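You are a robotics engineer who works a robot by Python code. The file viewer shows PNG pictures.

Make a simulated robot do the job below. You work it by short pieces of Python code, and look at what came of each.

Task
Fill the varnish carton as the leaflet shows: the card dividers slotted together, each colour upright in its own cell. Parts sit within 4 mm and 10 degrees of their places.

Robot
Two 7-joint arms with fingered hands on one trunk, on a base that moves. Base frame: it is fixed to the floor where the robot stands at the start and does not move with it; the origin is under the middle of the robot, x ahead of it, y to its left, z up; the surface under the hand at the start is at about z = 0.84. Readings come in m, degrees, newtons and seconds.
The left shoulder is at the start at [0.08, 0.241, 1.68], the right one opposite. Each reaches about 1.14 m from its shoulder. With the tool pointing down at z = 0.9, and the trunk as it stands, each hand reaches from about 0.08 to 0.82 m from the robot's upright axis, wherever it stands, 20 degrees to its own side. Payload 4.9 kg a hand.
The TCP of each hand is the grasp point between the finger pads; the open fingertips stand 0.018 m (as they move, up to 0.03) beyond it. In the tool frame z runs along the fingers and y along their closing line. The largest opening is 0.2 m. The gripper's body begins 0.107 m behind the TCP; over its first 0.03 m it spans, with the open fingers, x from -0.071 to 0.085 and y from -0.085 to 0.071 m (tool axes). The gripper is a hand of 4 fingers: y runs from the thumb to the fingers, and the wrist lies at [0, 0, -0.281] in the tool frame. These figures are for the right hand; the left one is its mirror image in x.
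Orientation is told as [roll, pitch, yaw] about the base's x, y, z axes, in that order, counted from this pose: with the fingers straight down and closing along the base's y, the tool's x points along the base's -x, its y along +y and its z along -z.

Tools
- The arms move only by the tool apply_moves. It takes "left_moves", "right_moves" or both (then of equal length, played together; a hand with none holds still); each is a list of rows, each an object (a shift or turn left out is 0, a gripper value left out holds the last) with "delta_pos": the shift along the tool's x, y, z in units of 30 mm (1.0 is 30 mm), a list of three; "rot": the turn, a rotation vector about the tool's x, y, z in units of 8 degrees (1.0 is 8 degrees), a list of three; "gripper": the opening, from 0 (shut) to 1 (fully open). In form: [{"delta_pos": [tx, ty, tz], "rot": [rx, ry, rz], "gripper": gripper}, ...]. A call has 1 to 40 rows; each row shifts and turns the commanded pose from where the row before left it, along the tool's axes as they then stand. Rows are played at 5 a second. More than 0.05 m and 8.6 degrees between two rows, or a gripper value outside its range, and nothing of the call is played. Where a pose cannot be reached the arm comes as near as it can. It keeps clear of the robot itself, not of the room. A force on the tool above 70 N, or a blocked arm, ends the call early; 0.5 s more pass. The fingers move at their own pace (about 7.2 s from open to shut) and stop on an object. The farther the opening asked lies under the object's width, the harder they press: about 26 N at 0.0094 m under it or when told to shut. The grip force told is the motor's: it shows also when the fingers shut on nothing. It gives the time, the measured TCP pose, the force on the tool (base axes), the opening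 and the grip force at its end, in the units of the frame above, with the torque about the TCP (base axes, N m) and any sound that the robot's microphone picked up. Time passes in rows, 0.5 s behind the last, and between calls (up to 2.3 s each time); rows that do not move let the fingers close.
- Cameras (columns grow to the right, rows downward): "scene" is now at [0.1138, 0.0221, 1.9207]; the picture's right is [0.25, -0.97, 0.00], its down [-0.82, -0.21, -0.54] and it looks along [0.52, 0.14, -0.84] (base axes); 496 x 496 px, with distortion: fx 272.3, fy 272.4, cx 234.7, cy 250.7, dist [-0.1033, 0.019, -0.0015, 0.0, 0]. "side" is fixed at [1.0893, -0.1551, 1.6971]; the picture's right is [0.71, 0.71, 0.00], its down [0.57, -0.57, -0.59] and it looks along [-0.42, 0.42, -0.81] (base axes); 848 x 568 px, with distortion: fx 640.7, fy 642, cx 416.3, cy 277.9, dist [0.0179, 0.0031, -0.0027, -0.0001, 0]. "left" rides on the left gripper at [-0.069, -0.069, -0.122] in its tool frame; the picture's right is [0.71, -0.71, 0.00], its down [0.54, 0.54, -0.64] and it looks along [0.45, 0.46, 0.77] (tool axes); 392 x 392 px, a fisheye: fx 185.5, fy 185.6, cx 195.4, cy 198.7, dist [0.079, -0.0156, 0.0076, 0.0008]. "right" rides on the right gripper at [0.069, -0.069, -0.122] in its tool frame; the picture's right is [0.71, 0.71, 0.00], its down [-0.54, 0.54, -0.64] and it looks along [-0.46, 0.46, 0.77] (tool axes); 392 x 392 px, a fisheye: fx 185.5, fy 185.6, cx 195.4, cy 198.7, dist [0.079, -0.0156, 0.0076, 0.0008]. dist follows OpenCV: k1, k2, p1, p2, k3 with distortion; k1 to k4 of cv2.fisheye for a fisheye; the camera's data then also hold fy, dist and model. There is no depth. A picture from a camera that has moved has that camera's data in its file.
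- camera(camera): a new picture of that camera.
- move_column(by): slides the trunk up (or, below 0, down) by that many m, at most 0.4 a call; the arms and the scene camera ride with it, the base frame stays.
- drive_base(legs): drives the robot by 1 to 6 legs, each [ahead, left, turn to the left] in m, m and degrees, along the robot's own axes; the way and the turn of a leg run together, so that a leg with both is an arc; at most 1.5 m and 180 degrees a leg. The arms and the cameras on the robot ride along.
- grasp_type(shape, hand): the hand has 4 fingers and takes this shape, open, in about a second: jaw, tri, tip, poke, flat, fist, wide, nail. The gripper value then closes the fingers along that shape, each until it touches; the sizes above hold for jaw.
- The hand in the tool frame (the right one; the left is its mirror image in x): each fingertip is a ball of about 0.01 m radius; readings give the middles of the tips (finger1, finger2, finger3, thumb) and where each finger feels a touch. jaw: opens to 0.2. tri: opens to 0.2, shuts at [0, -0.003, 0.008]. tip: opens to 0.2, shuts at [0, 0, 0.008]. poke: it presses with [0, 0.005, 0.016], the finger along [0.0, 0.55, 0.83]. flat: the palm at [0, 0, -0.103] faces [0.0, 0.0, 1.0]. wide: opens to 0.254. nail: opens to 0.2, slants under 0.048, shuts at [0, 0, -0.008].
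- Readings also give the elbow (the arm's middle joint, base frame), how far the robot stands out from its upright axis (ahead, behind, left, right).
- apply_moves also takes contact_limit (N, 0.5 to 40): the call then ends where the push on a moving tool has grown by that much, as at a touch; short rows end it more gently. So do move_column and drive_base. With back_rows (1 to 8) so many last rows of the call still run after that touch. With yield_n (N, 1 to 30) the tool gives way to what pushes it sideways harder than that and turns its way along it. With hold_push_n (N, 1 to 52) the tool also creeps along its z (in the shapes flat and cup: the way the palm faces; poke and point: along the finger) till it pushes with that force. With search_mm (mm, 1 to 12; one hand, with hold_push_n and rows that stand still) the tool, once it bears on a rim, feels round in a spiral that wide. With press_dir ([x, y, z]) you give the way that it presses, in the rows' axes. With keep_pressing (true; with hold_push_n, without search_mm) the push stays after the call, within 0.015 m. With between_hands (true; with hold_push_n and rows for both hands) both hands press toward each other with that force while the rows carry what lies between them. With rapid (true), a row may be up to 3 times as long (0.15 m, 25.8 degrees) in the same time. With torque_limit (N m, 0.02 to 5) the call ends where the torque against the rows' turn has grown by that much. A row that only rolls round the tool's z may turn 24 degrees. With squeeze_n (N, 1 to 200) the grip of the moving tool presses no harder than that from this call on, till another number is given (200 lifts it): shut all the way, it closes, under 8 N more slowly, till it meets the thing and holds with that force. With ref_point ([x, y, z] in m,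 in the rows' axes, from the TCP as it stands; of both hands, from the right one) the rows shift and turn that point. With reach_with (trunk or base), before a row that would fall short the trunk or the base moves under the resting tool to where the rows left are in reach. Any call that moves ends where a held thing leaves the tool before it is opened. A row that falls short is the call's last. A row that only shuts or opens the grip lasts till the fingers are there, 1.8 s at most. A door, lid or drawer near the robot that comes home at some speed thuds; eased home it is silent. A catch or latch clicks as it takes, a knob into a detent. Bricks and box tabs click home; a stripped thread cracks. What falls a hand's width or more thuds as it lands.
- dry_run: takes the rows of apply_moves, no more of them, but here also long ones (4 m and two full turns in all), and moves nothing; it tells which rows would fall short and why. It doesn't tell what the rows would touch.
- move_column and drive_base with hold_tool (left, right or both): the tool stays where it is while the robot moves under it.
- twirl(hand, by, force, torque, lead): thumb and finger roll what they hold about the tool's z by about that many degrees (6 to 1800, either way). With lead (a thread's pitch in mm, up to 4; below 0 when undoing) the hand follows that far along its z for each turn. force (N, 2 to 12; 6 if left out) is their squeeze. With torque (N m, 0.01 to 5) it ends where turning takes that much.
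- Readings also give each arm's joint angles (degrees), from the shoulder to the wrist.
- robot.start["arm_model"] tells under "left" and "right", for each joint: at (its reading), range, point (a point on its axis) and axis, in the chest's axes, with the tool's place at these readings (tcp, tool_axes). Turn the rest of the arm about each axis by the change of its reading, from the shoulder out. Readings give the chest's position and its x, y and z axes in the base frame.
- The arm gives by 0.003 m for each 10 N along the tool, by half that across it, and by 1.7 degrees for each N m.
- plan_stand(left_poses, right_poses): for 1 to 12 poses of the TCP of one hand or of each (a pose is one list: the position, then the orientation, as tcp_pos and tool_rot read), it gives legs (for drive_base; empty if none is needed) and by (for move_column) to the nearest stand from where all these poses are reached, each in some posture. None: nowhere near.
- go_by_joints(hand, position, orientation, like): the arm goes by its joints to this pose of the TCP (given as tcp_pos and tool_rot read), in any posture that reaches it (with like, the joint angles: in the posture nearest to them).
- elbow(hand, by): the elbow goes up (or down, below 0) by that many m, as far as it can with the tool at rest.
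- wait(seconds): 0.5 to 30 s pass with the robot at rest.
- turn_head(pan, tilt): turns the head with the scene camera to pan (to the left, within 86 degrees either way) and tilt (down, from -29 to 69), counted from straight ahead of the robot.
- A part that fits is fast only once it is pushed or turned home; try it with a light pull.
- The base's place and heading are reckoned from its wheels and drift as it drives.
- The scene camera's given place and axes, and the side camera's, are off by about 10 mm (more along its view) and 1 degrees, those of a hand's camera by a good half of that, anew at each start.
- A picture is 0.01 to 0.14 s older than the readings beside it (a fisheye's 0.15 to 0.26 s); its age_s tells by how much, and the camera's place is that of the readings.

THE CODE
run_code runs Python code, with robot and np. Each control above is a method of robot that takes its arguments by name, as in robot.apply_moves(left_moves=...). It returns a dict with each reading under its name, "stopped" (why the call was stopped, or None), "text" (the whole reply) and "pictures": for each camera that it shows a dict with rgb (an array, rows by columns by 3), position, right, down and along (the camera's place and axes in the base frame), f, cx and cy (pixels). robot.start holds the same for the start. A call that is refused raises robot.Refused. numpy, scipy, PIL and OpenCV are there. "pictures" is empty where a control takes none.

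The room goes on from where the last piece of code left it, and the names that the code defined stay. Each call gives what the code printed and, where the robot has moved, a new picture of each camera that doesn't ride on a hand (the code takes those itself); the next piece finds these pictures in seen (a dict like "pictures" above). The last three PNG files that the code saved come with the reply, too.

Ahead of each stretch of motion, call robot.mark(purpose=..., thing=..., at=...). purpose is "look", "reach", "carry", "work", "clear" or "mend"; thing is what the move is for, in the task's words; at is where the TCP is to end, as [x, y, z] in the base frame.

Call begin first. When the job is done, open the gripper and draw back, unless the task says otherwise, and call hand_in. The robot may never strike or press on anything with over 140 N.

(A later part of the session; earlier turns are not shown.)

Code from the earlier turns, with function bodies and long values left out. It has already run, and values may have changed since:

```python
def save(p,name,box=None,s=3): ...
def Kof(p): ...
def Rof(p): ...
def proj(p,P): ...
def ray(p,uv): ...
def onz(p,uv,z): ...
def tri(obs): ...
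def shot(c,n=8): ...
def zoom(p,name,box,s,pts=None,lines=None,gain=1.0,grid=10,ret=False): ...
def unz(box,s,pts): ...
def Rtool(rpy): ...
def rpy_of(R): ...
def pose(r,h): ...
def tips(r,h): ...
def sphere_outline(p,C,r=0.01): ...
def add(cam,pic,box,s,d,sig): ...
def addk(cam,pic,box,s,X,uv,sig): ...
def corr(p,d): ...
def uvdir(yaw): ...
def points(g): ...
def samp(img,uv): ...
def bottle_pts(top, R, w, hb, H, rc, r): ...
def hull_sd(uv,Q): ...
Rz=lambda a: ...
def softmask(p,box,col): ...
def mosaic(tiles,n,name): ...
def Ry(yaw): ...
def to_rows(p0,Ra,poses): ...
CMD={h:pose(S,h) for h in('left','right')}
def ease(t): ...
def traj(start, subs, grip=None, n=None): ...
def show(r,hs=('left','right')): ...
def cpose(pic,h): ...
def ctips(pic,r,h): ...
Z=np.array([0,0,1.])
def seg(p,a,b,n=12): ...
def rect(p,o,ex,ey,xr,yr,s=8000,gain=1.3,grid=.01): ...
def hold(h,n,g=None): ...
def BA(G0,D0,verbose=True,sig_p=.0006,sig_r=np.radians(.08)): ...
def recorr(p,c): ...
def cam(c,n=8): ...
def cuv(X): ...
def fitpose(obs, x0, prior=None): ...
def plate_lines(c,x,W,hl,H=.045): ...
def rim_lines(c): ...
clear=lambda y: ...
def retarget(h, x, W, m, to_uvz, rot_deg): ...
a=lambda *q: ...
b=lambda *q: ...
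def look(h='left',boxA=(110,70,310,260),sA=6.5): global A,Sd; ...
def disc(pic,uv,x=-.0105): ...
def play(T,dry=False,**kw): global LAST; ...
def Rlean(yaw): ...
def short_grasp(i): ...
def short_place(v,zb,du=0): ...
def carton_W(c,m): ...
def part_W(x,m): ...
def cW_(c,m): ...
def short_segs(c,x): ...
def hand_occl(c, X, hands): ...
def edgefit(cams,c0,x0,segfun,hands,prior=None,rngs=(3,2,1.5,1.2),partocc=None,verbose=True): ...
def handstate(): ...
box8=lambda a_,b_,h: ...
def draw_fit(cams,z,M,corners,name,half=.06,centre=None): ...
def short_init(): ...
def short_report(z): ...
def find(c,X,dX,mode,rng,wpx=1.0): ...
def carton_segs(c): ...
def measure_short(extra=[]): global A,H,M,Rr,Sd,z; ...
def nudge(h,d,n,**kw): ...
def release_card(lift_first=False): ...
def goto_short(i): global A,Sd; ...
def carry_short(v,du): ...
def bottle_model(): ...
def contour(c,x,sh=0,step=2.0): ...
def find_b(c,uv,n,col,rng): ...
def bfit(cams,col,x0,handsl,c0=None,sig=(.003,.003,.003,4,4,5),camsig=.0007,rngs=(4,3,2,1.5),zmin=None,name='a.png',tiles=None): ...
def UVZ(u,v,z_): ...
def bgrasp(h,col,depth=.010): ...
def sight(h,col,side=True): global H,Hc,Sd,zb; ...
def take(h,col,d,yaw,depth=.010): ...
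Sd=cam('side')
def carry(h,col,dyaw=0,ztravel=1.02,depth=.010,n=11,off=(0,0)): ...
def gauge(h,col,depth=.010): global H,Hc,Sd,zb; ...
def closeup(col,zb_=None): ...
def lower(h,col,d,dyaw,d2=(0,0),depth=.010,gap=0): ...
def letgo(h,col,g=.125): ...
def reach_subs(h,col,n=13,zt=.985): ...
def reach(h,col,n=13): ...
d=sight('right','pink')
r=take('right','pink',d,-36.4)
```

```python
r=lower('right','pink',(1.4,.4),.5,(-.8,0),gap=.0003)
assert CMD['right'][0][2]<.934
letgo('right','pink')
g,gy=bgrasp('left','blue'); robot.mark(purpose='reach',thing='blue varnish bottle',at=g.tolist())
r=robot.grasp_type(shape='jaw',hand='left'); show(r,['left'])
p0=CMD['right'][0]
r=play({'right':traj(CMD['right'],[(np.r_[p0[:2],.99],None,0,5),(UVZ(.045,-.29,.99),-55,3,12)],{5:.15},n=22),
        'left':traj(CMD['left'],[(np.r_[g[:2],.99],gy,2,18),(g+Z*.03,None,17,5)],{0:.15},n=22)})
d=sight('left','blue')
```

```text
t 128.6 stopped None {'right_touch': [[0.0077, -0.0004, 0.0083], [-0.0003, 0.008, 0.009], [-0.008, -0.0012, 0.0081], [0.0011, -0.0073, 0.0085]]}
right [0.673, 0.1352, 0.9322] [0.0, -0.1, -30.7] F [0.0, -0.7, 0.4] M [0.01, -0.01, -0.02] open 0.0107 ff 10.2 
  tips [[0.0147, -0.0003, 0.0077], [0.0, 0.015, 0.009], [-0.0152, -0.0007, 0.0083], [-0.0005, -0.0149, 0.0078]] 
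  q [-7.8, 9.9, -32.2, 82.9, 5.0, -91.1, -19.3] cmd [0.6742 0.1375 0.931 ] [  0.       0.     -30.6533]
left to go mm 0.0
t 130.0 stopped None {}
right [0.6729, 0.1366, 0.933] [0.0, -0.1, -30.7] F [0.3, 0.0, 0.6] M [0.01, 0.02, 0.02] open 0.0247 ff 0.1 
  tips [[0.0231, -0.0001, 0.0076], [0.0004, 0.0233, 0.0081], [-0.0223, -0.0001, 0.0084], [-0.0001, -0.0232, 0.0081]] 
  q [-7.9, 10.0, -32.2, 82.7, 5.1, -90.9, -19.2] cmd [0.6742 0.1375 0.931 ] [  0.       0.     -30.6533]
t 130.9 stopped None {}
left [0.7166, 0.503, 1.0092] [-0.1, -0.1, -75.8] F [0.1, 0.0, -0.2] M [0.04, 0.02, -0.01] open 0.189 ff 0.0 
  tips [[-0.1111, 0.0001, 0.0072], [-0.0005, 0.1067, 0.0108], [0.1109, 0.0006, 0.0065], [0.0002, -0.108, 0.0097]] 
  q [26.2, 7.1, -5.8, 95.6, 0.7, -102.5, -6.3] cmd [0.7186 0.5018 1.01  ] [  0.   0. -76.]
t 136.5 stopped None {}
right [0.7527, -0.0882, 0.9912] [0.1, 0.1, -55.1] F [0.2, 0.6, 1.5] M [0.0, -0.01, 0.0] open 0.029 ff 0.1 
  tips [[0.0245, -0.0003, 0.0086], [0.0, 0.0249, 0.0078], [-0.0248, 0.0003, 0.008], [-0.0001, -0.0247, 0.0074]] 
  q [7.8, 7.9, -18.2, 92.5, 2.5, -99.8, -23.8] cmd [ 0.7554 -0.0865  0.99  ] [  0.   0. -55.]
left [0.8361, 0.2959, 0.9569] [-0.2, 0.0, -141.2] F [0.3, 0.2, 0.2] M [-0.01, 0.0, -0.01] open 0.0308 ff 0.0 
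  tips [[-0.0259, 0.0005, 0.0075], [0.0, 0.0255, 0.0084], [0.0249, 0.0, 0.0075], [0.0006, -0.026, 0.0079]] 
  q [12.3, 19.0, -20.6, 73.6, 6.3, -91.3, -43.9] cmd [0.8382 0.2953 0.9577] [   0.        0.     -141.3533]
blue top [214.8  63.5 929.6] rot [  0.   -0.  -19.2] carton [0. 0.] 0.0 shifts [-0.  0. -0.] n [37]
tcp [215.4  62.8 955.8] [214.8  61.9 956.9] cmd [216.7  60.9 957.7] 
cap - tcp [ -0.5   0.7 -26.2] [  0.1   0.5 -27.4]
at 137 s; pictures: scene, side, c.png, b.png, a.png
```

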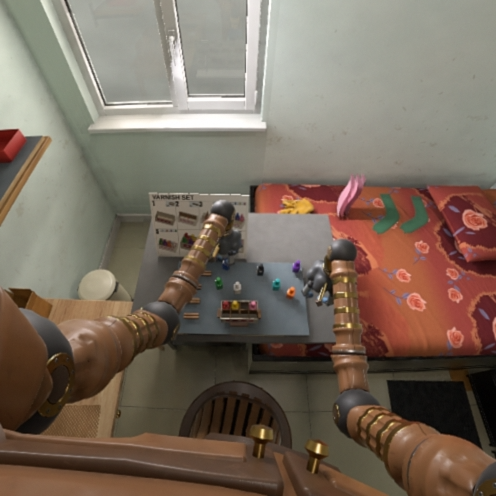

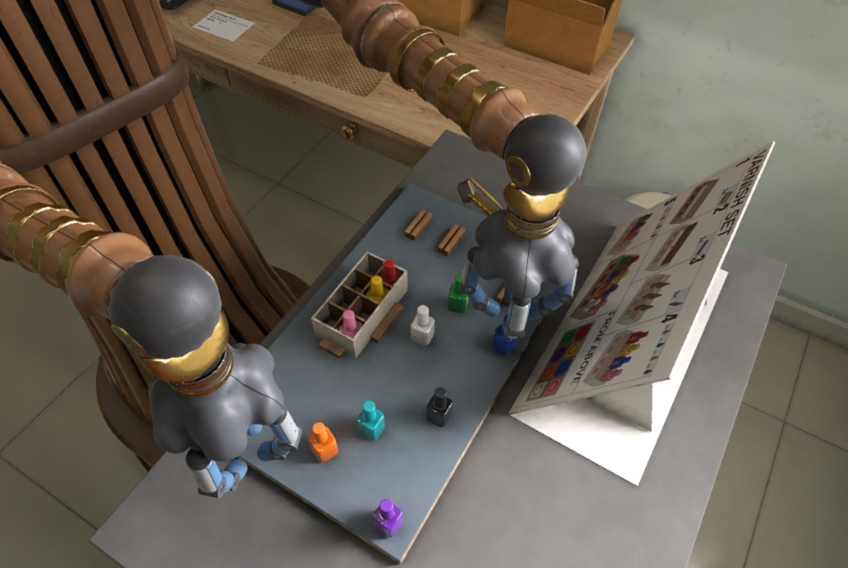

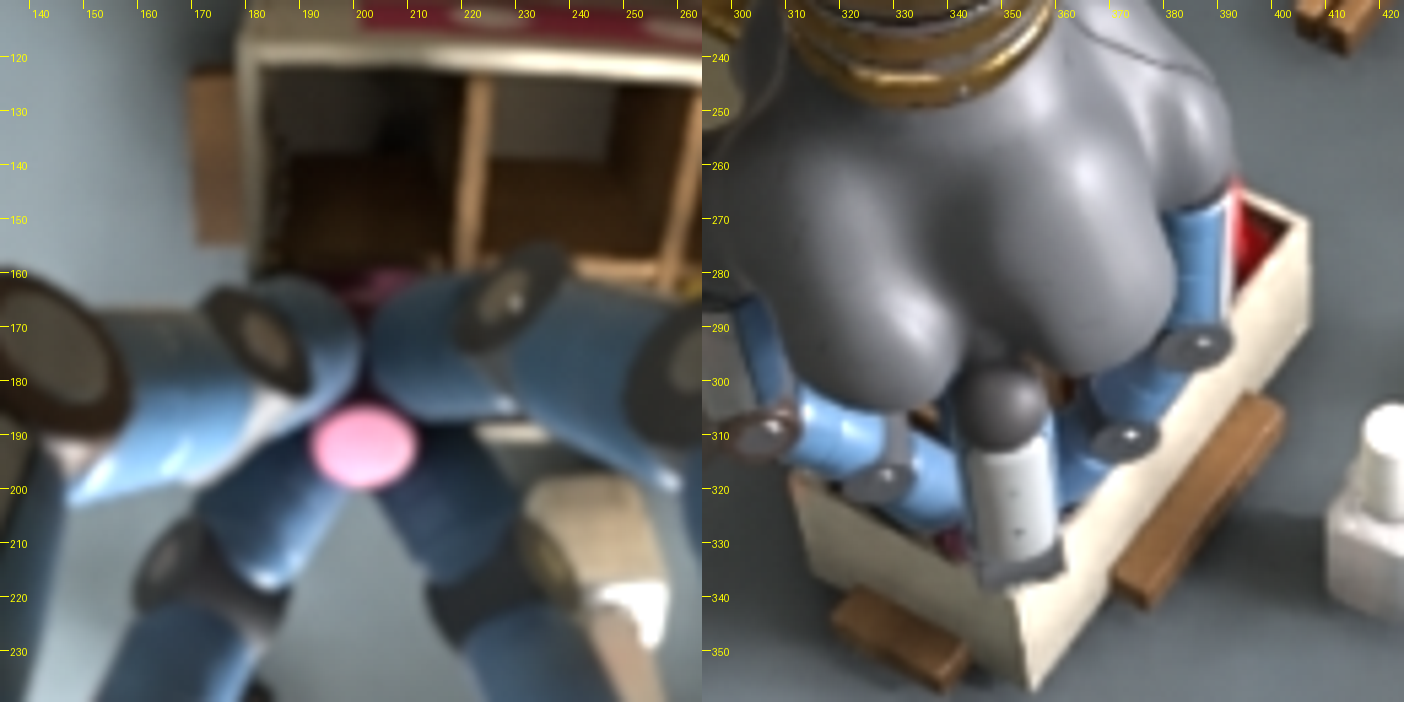

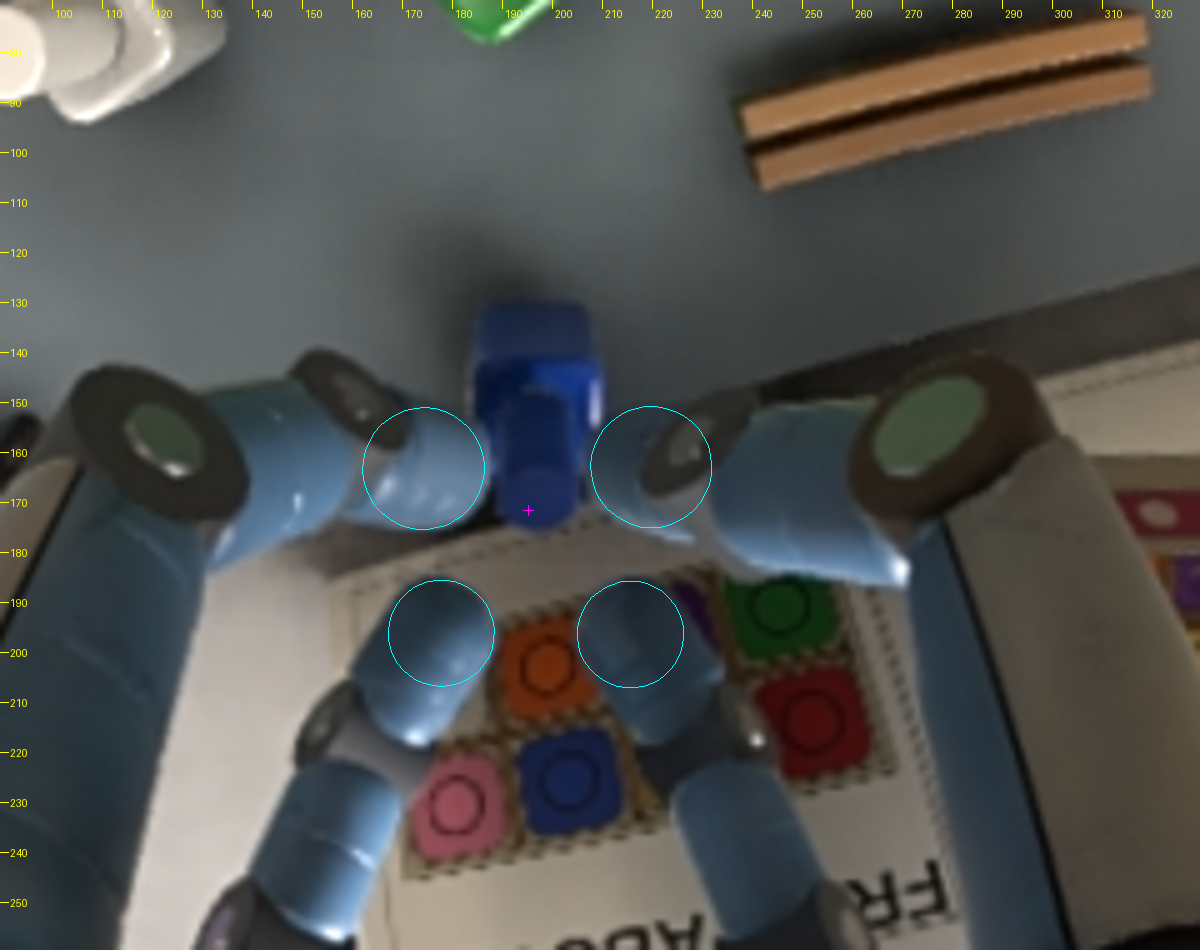

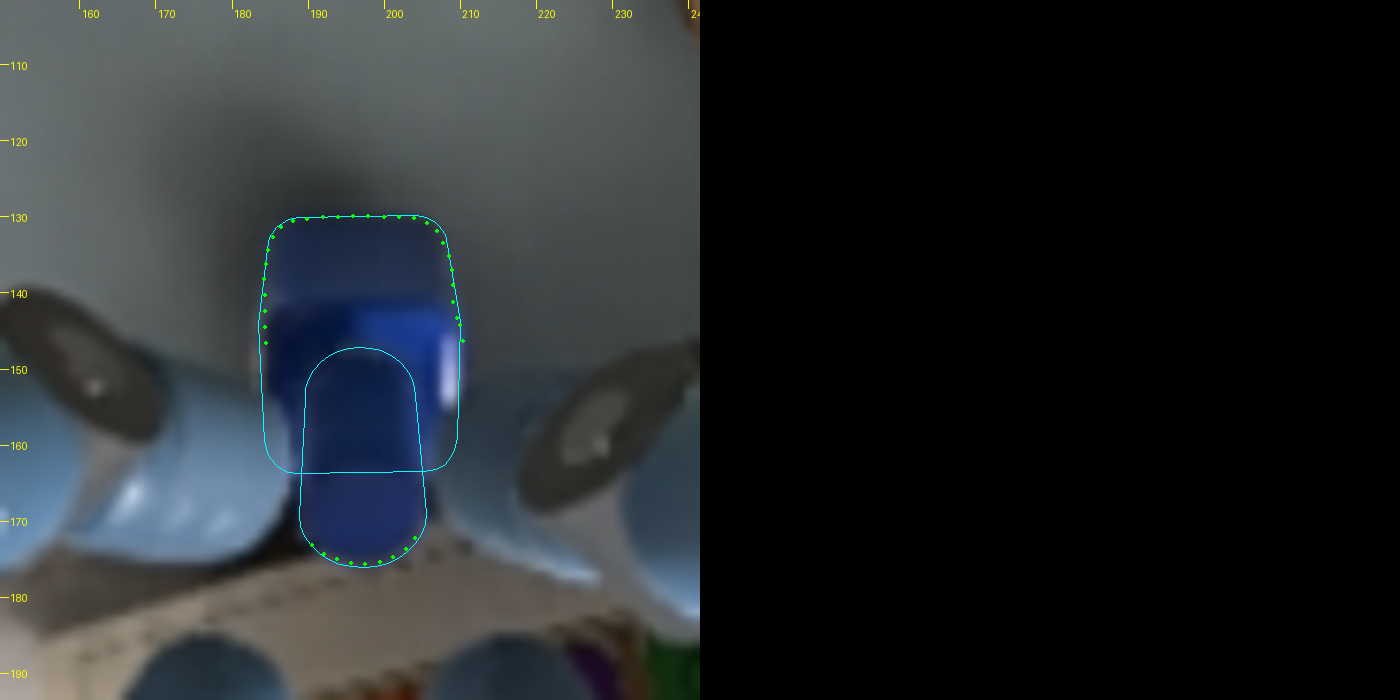

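```python
r=take('left','blue',d,-19.6)
assert r['left_finger_force']>5 and sum(t is not None for t in r['left_touch'])>=3
e=carry('left','blue',off=(.0005,-.0006),n=12); closeup('blue')
```

```text
t 137.9 stopped None {}
left [0.8354, 0.2967, 0.9279] [-0.2, 0.0, -140.6] F [0.1, -0.6, 0.1] M [-0.04, 0.01, 0.02] open 0.0308 ff 0.1 
  tips [[-0.0259, 0.0005, 0.0075], [0.0, 0.0255, 0.0084], [0.0249, 0.0, 0.0075], [0.0006, -0.026, 0.0079]] 
  q [11.7, 19.5, -20.5, 68.8, 6.5, -87.1, -43.5] cmd [0.8381 0.2958 0.9277] [   0.        0.     -140.7533]
t 139.6 stopped None {'left_touch': [[-0.0087, 0.0001, 0.0079], [-0.0004, 0.0075, 0.0081], [0.0086, 0.0001, 0.0076], [0.0004, -0.0072, 0.0068]]}
left [0.8357, 0.2964, 0.9277] [-0.2, 0.1, -140.5] F [0.9, 0.3, 0.6] M [0.03, 0.03, 0.01] open 0.0133 ff 10.1 
  tips [[-0.0149, 0.0001, 0.008], [0.0, 0.0139, 0.0081], [0.0146, -0.0001, 0.0078], [0.0, -0.0145, 0.0073]] 
  q [11.7, 19.5, -20.5, 68.7, 6.5, -87.0, -43.5] cmd [0.8381 0.2958 0.9277] [   0.        0.     -140.7533]
t 143.4 stopped None {'left_touch': [[-0.0078, -0.0004, 0.0079], [0.0002, 0.0083, 0.0074], [0.0091, -0.0001, 0.0084], [0.0006, -0.0081, 0.0069]]}
left [0.6651, 0.1706, 0.9839] [-0.2, 0.1, -121.1] F [-0.4, -0.6, -0.6] M [-0.01, 0.01, 0.04] open 0.0133 ff 10.2 
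  tips [[-0.0149, 0.0001, 0.008], [0.0, 0.0139, 0.0081], [0.0146, -0.0001, 0.0078], [0.0, -0.0145, 0.0073]] 
  q [4.2, -1.1, -23.3, 101.3, -0.6, -100.2, -12.4] cmd [0.6661 0.1697 0.9839] [   0.        0.     -121.1533]
tcp [ 19.7 -20.6 983.4] cmd [ 19.6 -19.9 983.9]
blue top [ 22.2 -21.1 985.5] rot [ 0.2  1.7 -0.1] carton [ 1.7 -1.8] -0.02 shifts [-0.3  0.3 -1.7  0.  -0.   0. ] n [36, 25]
rel. cell: bottom [ 0.5 -1.1  5.7] shoulder [ 1.7 -1.2 46.7] top [ 2.6 -1.4 79.3] yaw -0.1
at 143 s; pictures: scene, side, a.png, b.png
```

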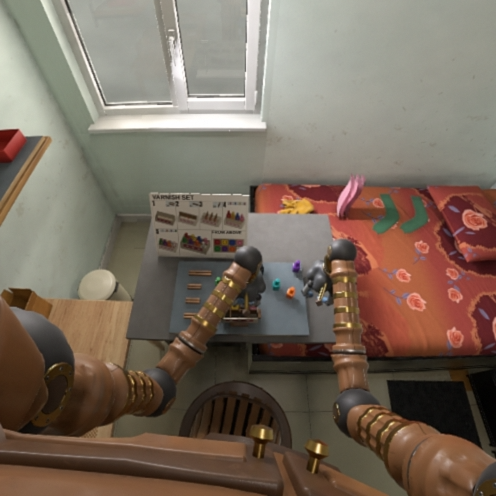

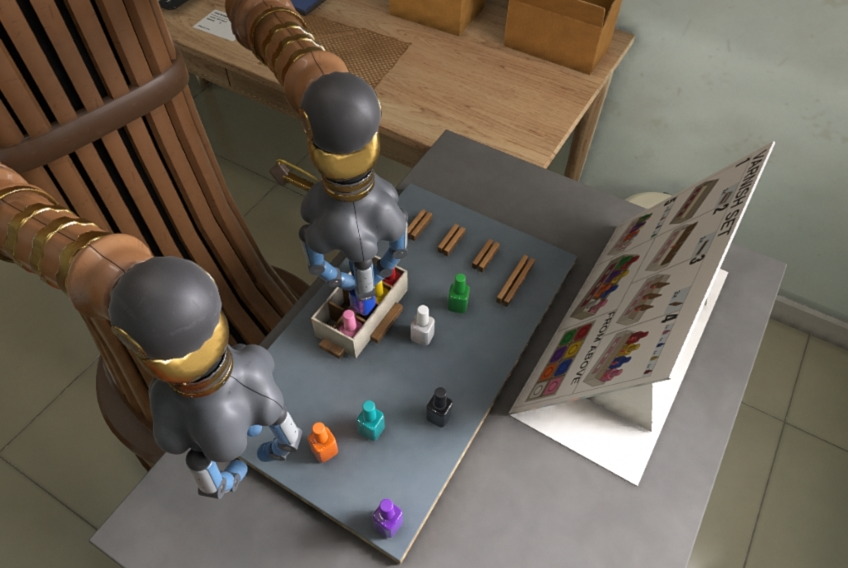

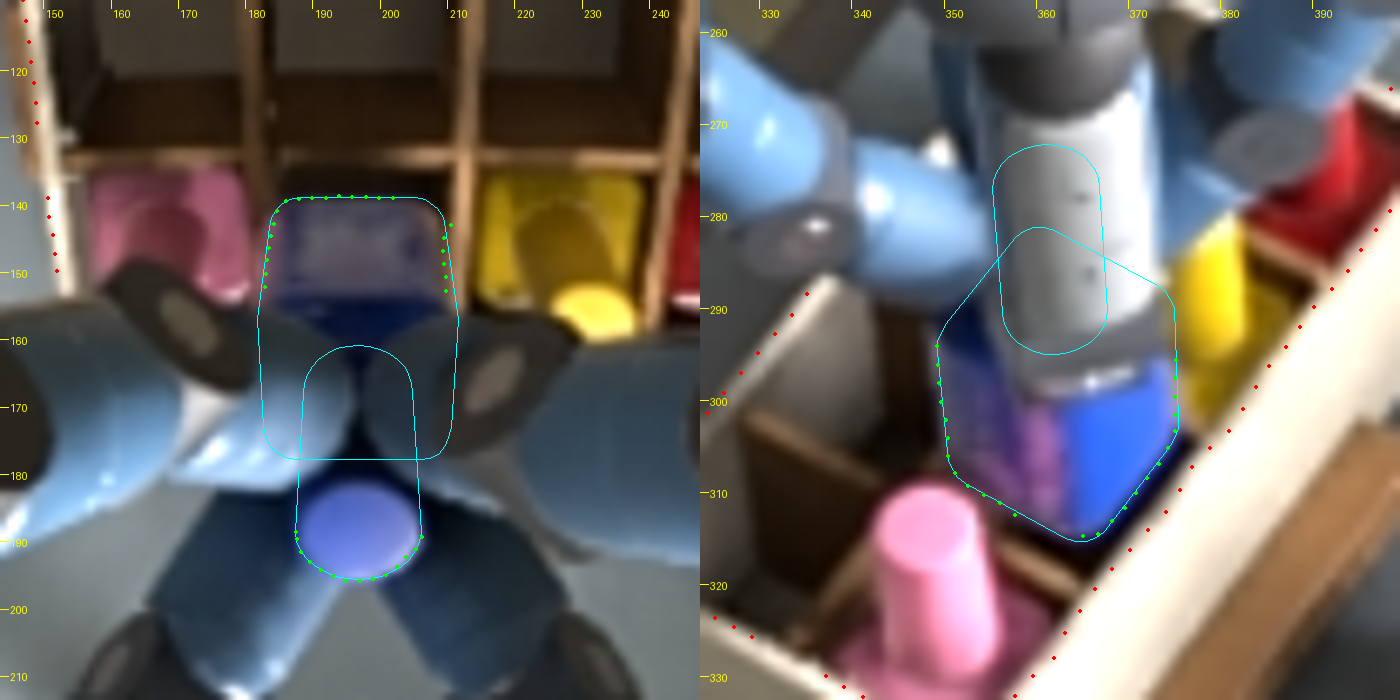

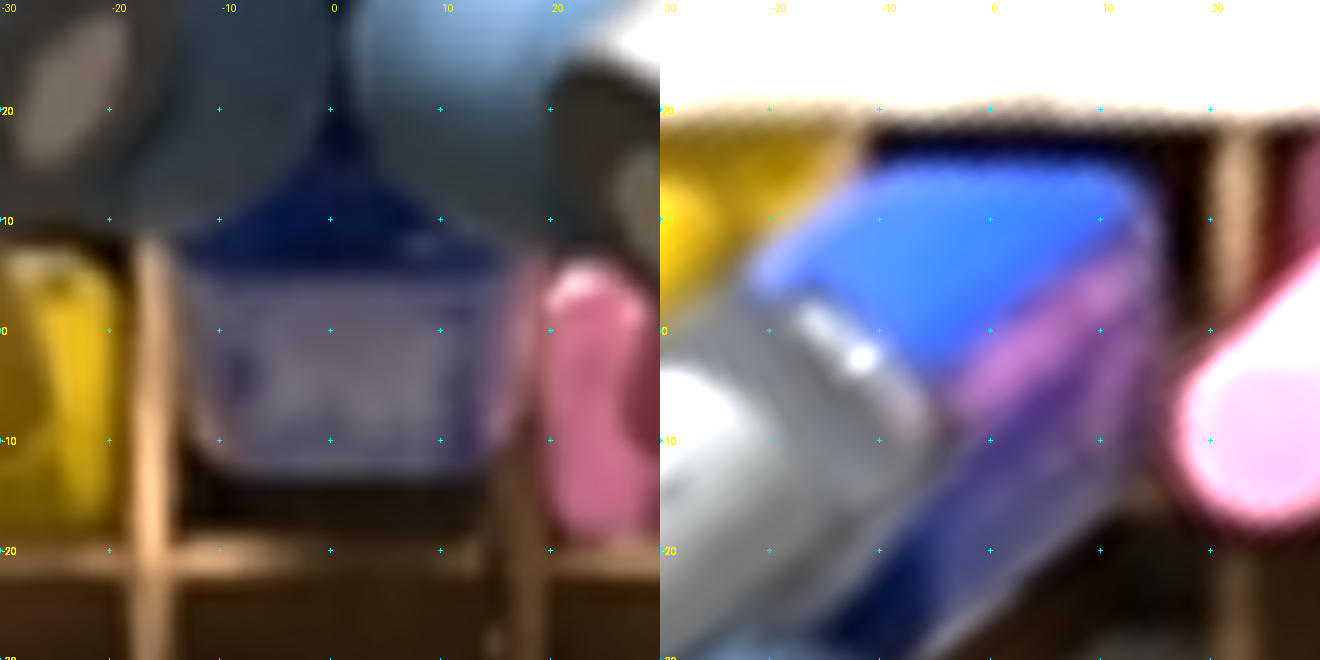

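```python
r=lower('left','blue',(-.7,1.1),0,(-.7,0),gap=.0005)
assert CMD['left'][0][2]<.934
letgo('left','blue'); reach('left','green',n=9); d=sight('left','green')
```

```text
t 146.7 stopped None {'left_touch': [[-0.008, -0.0008, 0.0086], [0.0006, 0.008, 0.0077], [0.0084, 0.0, 0.0073], [0.0001, -0.0084, 0.0061]]}
left [0.6629, 0.1705, 0.931] [-0.2, 0.1, -121.1] F [-0.8, 0.1, -0.4] M [-0.01, 0.0, 0.0] open 0.0131 ff 9.5 
  tips [[-0.0149, 0.0001, 0.008], [0.0, 0.0139, 0.0081], [0.0146, -0.0001, 0.0078], [0.0, -0.0145, 0.0073]] 
  q [4.1, -1.6, -23.0, 94.5, -0.8, -92.9, -12.6] cmd [0.6645 0.1704 0.9312] [   0.        0.     -121.1533]
left to go mm 0.0
t 148.0 stopped None {}
left [0.6629, 0.1692, 0.9304] [-0.2, 0.1, -121.1] F [-0.3, 0.1, 0.8] M [0.03, -0.03, 0.01] open 0.025 ff 0.0 
  tips [[-0.0224, 0.0002, 0.0082], [0.0003, 0.022, 0.0081], [0.0224, 0.0, 0.0081], [0.0, -0.0222, 0.0081]] 
  q [4.1, -1.5, -23.0, 94.4, -0.8, -92.8, -12.5] cmd [0.6645 0.1704 0.9312] [   0.        0.     -121.1533]
t 151.1 stopped None {}
left [0.738, 0.2995, 0.9549] [0.0, -0.1, -102.0] F [-0.2, 0.1, 0.2] M [-0.02, 0.02, 0.03] open 0.0311 ff 0.0 
  tips [[-0.0247, 0.0, 0.0084], [-0.0001, 0.025, 0.0078], [0.0242, -0.0002, 0.0083], [-0.0009, -0.0243, 0.0077]] 
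  q [11.1, 5.0, -14.5, 90.7, 1.3, -95.3, -8.9] cmd [0.7397 0.2986 0.9547] [   0.        0.     -102.4533]
green top [120.6  86.2 929.6] rot [ 0.   0.  16.8] carton [0. 0.] 0.0 shifts [-0. -0. -0.] n [27]
tcp [121.8  87.3 955.1] [120.5  88.9 954.9] cmd [121.9  87.6 954.7] 
cap - tcp [ -1.2  -1.1 -25.5] [ -1.3  -1.2 -25.2]
at 151 s; pictures: scene, side, c.png, b.png, a.png
```

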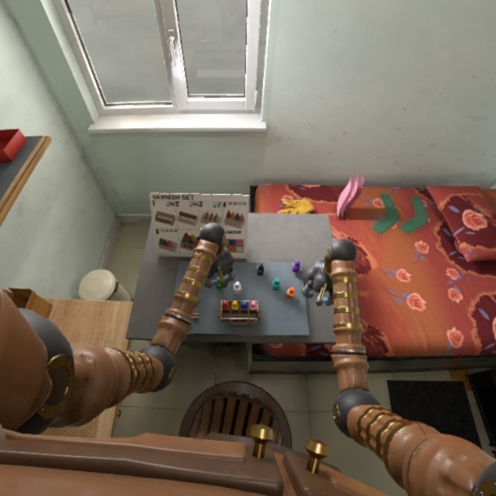

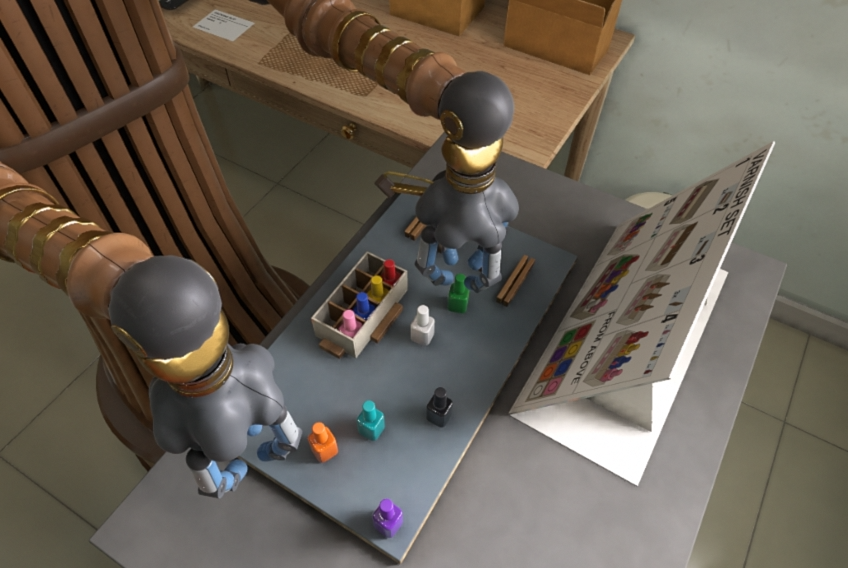

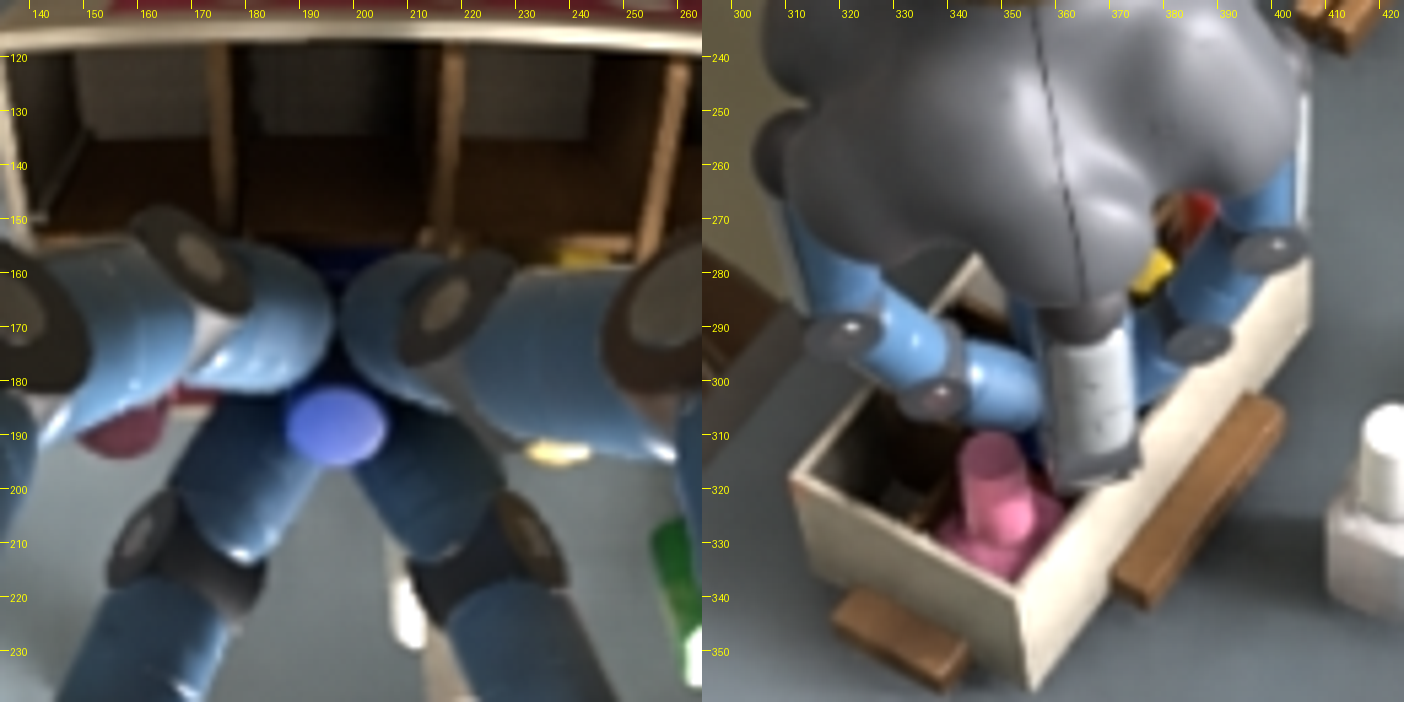

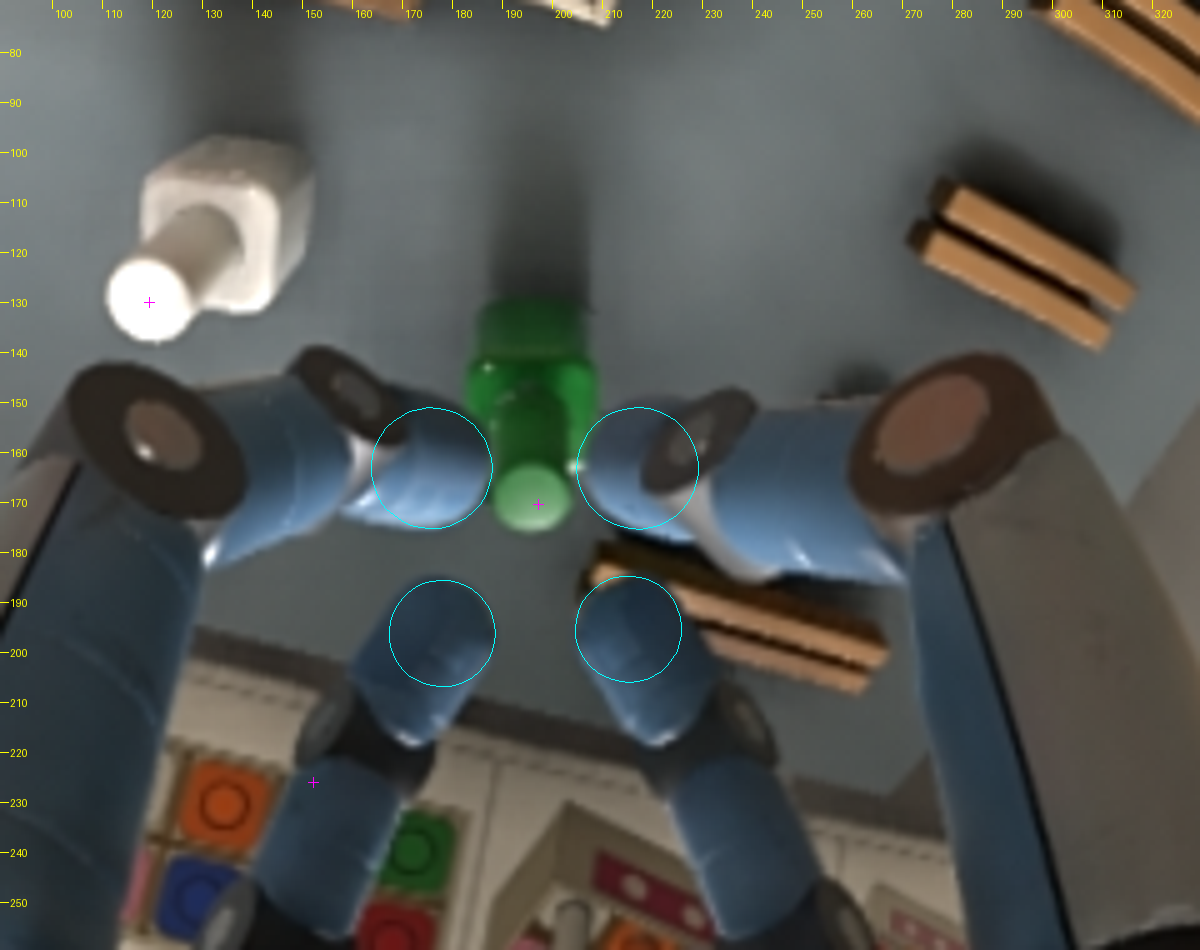

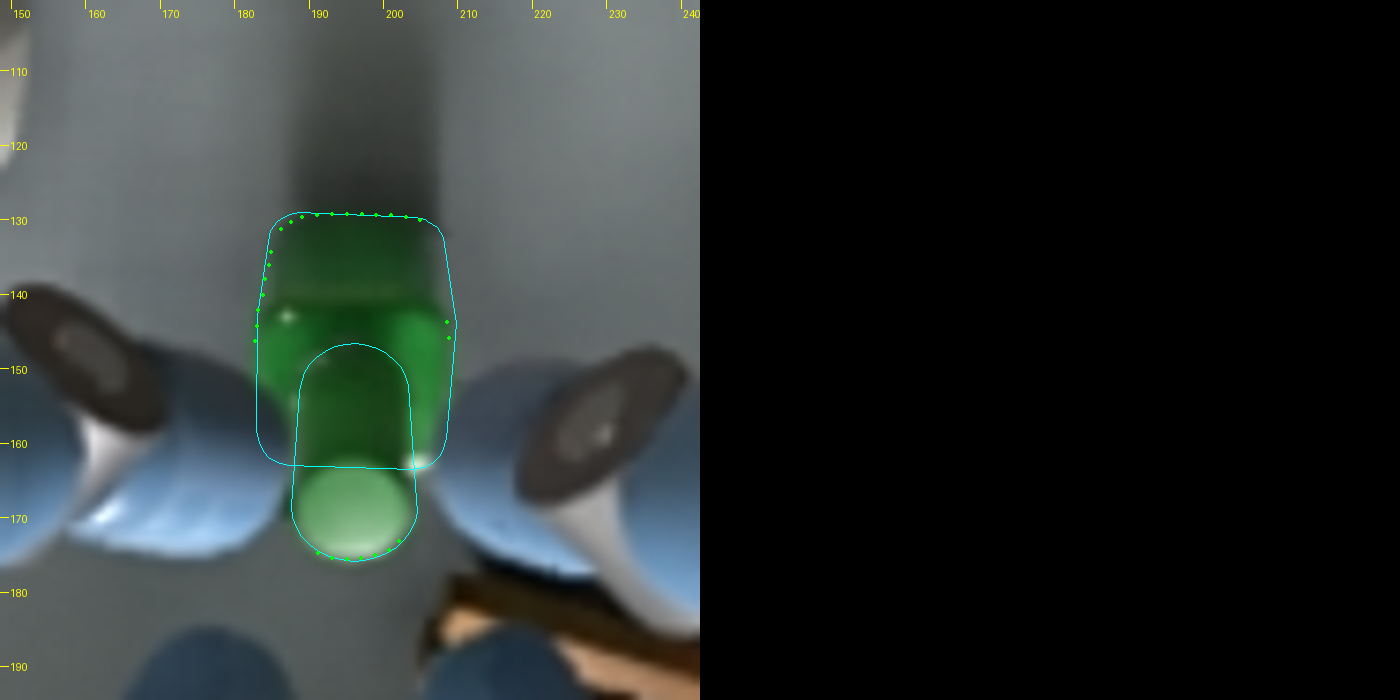

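```python
import inspect
r=take('left','green',d,17.8,depth=.0075)
assert r['left_finger_force']>5 and sum(t is not None for t in r['left_touch'])>=3
e=carry('left','green',off=(0,.0004),n=9,depth=.0075); closeup('green')
```

```text
t 152.5 stopped None {}
left [0.7349, 0.297, 0.9293] [0.0, -0.1, -102.9] F [0.3, -0.3, 1.0] M [0.01, 0.0, -0.04] open 0.0311 ff 0.0 
  tips [[-0.0247, 0.0, 0.0084], [-0.0001, 0.025, 0.0078], [0.0242, -0.0002, 0.0083], [-0.0009, -0.0243, 0.0077]] 
  q [10.9, 4.9, -14.5, 87.3, 1.3, -91.9, -9.6] cmd [0.7387 0.2972 0.9302] [   0.        0.     -103.3533]
t 154.1 stopped None {'left_touch': [[-0.0088, -0.0003, 0.0076], [0.0007, 0.0074, 0.0094], [0.0076, -0.0001, 0.0079], [-0.0003, -0.0089, 0.0074]]}
left [0.7353, 0.2969, 0.9289] [0.0, -0.1, -102.9] F [0.3, -0.2, 0.3] M [0.01, 0.02, 0.01] open 0.0138 ff 9.8 
  tips [[-0.0163, -0.0001, 0.0075], [0.0005, 0.0141, 0.0084], [0.0147, -0.0002, 0.0084], [0.0005, -0.0166, 0.0078]] 
  q [10.9, 5.0, -14.5, 87.2, 1.3, -91.8, -9.6] cmd [0.7387 0.2972 0.9302] [   0.        0.     -103.3533]
t 157.4 stopped None {'left_touch': [[-0.0091, 0.0005, 0.0076], [-0.0002, 0.0077, 0.0092], [0.0069, 0.0003, 0.0085], [-0.0006, -0.0082, 0.0073]]}
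left [0.6119, 0.2309, 0.9856] [-0.1, 0.0, -120.9] F [-0.6, 0.5, 0.0] M [-0.02, -0.01, 0.05] open 0.0138 ff 10.3 
  tips [[-0.0163, -0.0001, 0.0075], [0.0005, 0.0141, 0.0084], [0.0147, -0.0002, 0.0084], [0.0005, -0.0166, 0.0078]] 
  q [10.3, -10.5, -20.0, 110.2, -3.7, -100.3, -22.4] cmd [0.6135 0.2315 0.9864] [   0.        0.     -121.1533]
tcp [-17.6  52.4 986.1] cmd [-16.7  52.7 986.4]
green top [-17.1  52.2 987. ] rot [-0.3 -0.1  1.8] carton [ 1.5 -1.6] -0.1 shifts [-0.9 -0.  -1.8  0.  -0.   0. ] n [33, 31]
rel. cell: bottom [-0.6 -0.3  7.1] shoulder [-0.7 -0.1 48.1] top [-0.7  0.1 80.7] yaw 1.9
at 157 s; pictures: scene, side, a.png, b.png
```

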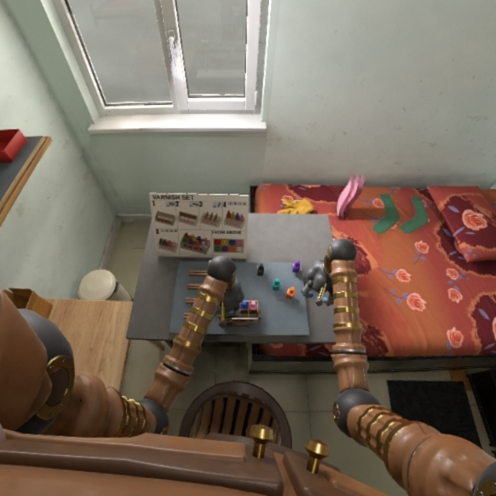

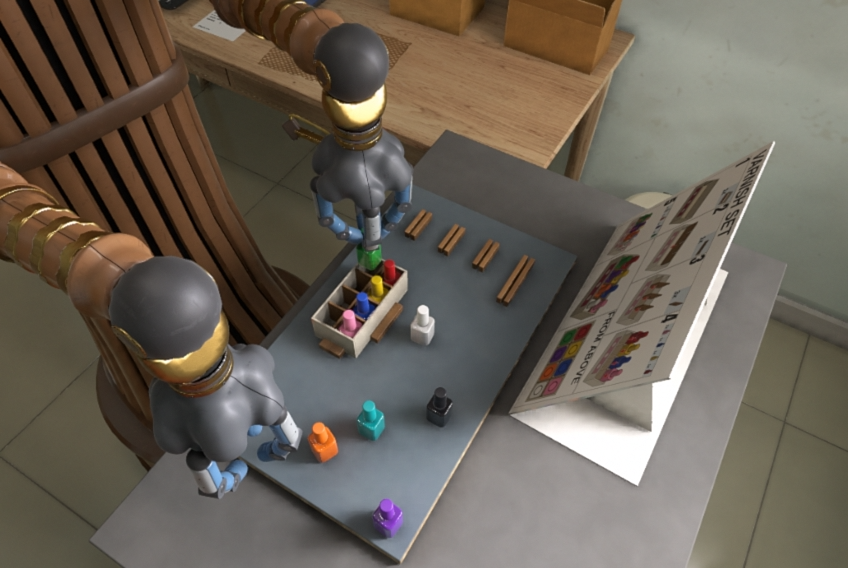

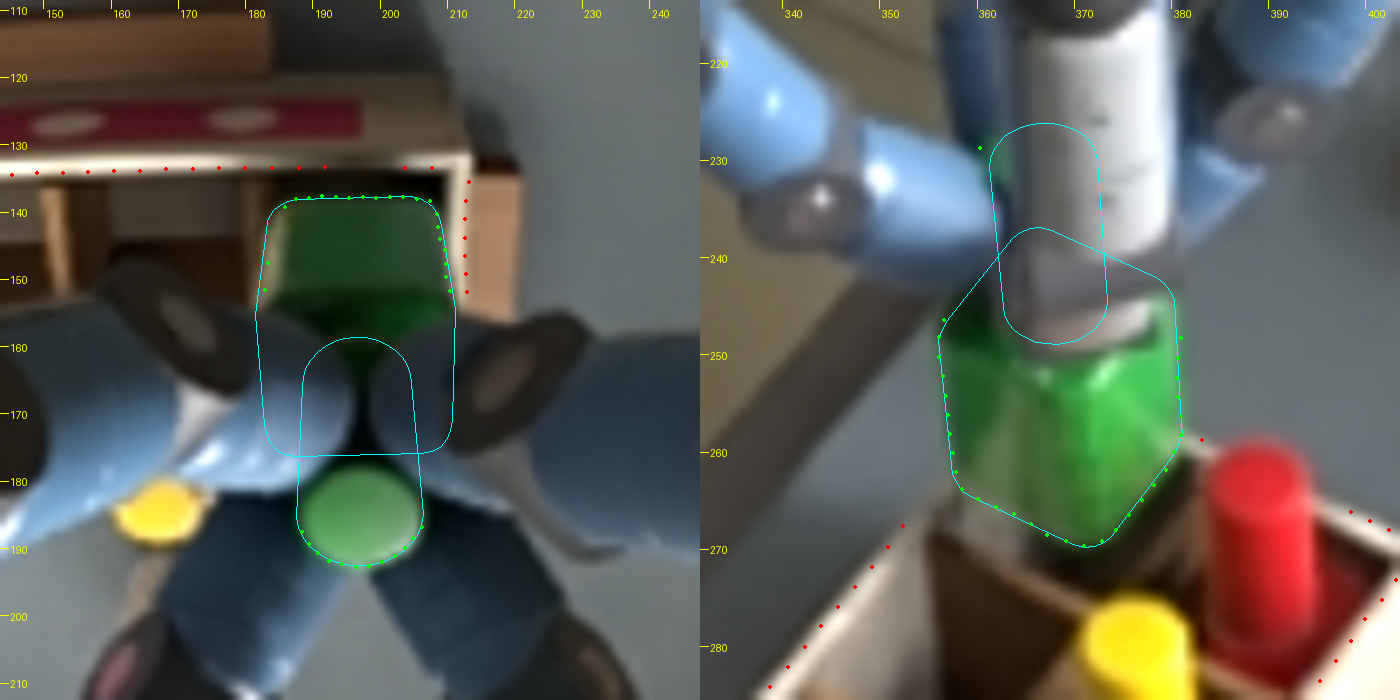

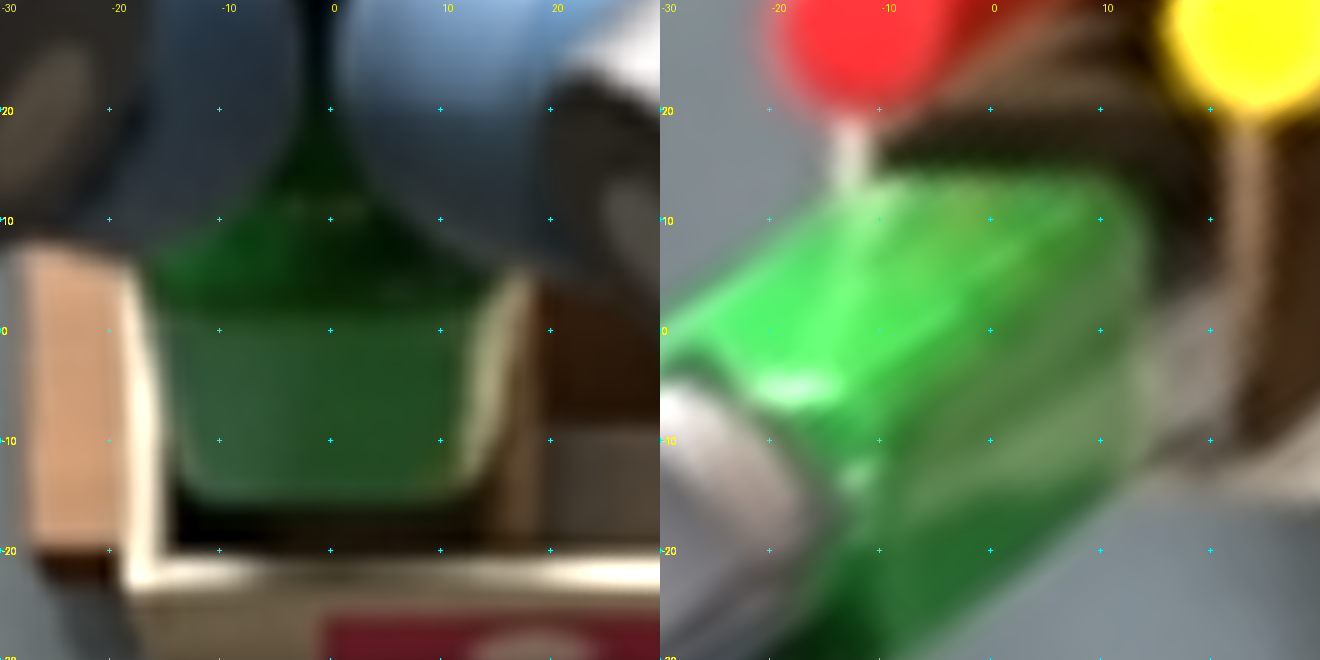

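```python
r=lower('left','green',(.6,.2),-.5,(-.6,0),depth=.0075,gap=.0015)
```

```text
t 160.7 stopped None {'left_touch': [[-0.0091, -0.0008, 0.008], [-0.0003, 0.0072, 0.009], [0.0076, -0.0001, 0.0084], [0.0004, -0.0089, 0.0067]]}
left [0.6132, 0.2319, 0.935] [-0.1, 0.0, -121.4] F [-0.4, 0.3, -1.1] M [-0.02, 0.0, 0.0] open 0.0138 ff 9.5 
  tips [[-0.0163, -0.0001, 0.0075], [0.0005, 0.0141, 0.0084], [0.0147, -0.0002, 0.0084], [0.0005, -0.0166, 0.0078]] 
  q [10.1, -10.4, -19.4, 103.1, -3.5, -93.2, -22.9] cmd [0.6134 0.2317 0.9347] [   0.        0.     -121.6533]
left to go mm 0.0
at 161 s; pictures: scene, side, c.png
```

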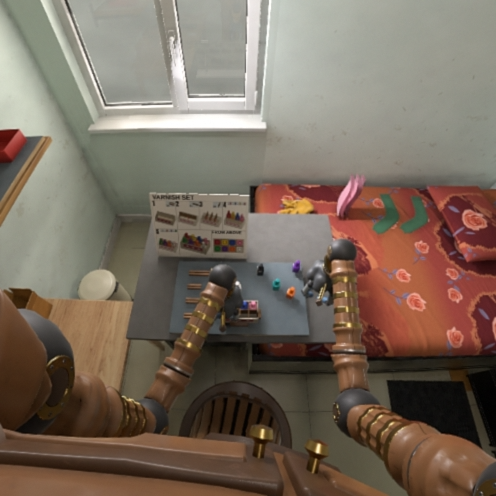

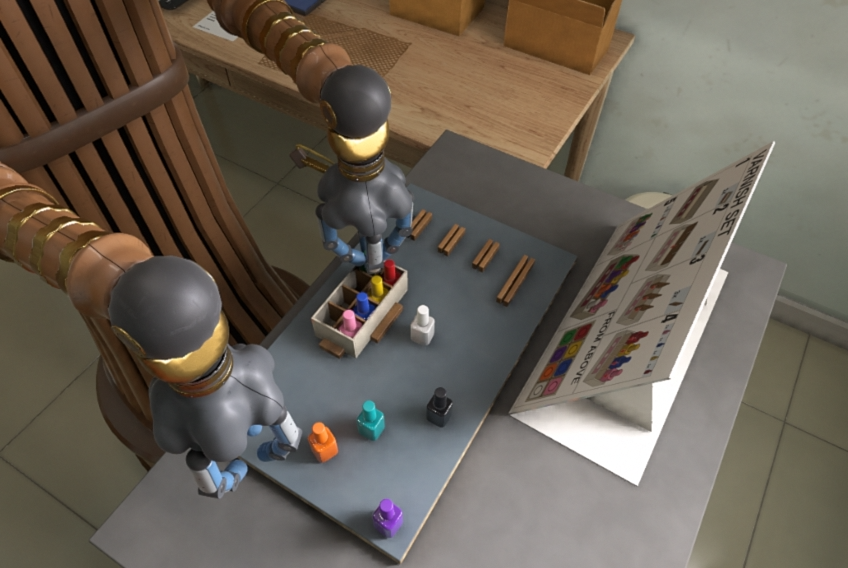

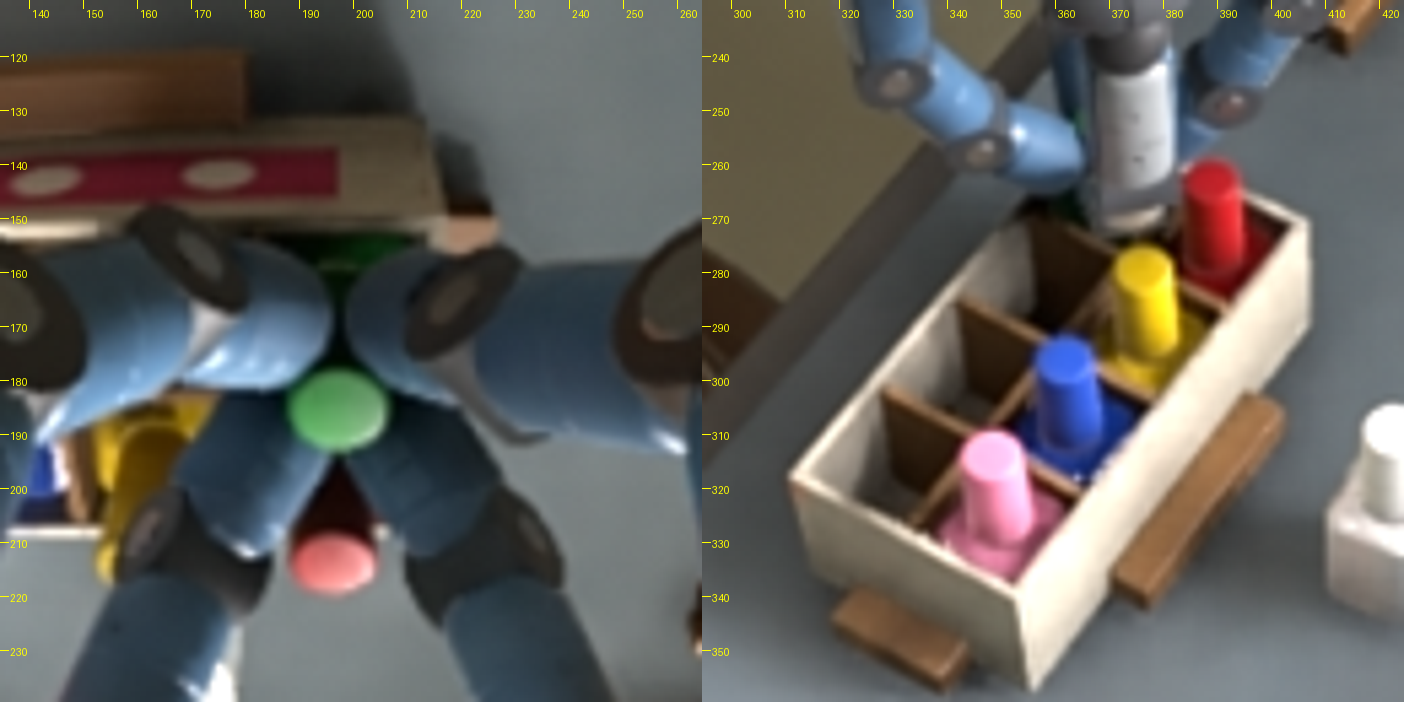

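```python
letgo('left','green',g=.115)
reach('left','white',n=9); d=sight('left','white')
zoom(Sd,'c.png',(290,220,470,400),5,gain=1.2)
```

```text
t 162.0 stopped None {}
left [0.6133, 0.2318, 0.9354] [-0.1, 0.0, -121.4] F [0.6, -0.1, -0.2] M [0.04, 0.0, -0.01] open 0.023 ff 0.0 
  tips [[-0.0205, -0.0003, 0.007], [-0.0005, 0.0201, 0.0075], [0.0209, -0.0014, 0.0081], [-0.0002, -0.02, 0.0073]] 
  q [10.1, -10.4, -19.4, 103.2, -3.5, -93.2, -22.9] cmd [0.6134 0.2317 0.9347] [   0.        0.     -121.6533]
t 165.2 stopped None {}
left [0.739, 0.2183, 0.9523] [-0.1, 0.1, -113.5] F [-0.1, 1.1, 0.6] M [-0.01, -0.01, 0.01] open 0.0292 ff 0.1 
  tips [[-0.024, 0.0, 0.0083], [-0.0003, 0.0251, 0.0076], [0.0232, -0.0002, 0.0081], [0.0001, -0.0248, 0.0074]] 
  q [7.7, 6.7, -21.4, 88.8, 2.3, -94.9, -10.0] cmd [0.7404 0.2186 0.9547] [   0.        0.     -113.7533]
white top [103.1   9.2 929.7] rot [-0.   0.   7.2] carton [0. 0.] 0.0 shifts [-0. -0.  0.] n [35]
tcp [103.5  10.  954.1] [102.    9.8 952.3] cmd [103.4   9.8 954.7] 
cap - tcp [ -0.3  -0.8 -24.4] [ -0.4  -0.8 -24.3]
at 165 s; pictures: scene, side, b.png, a.png, c.png
```

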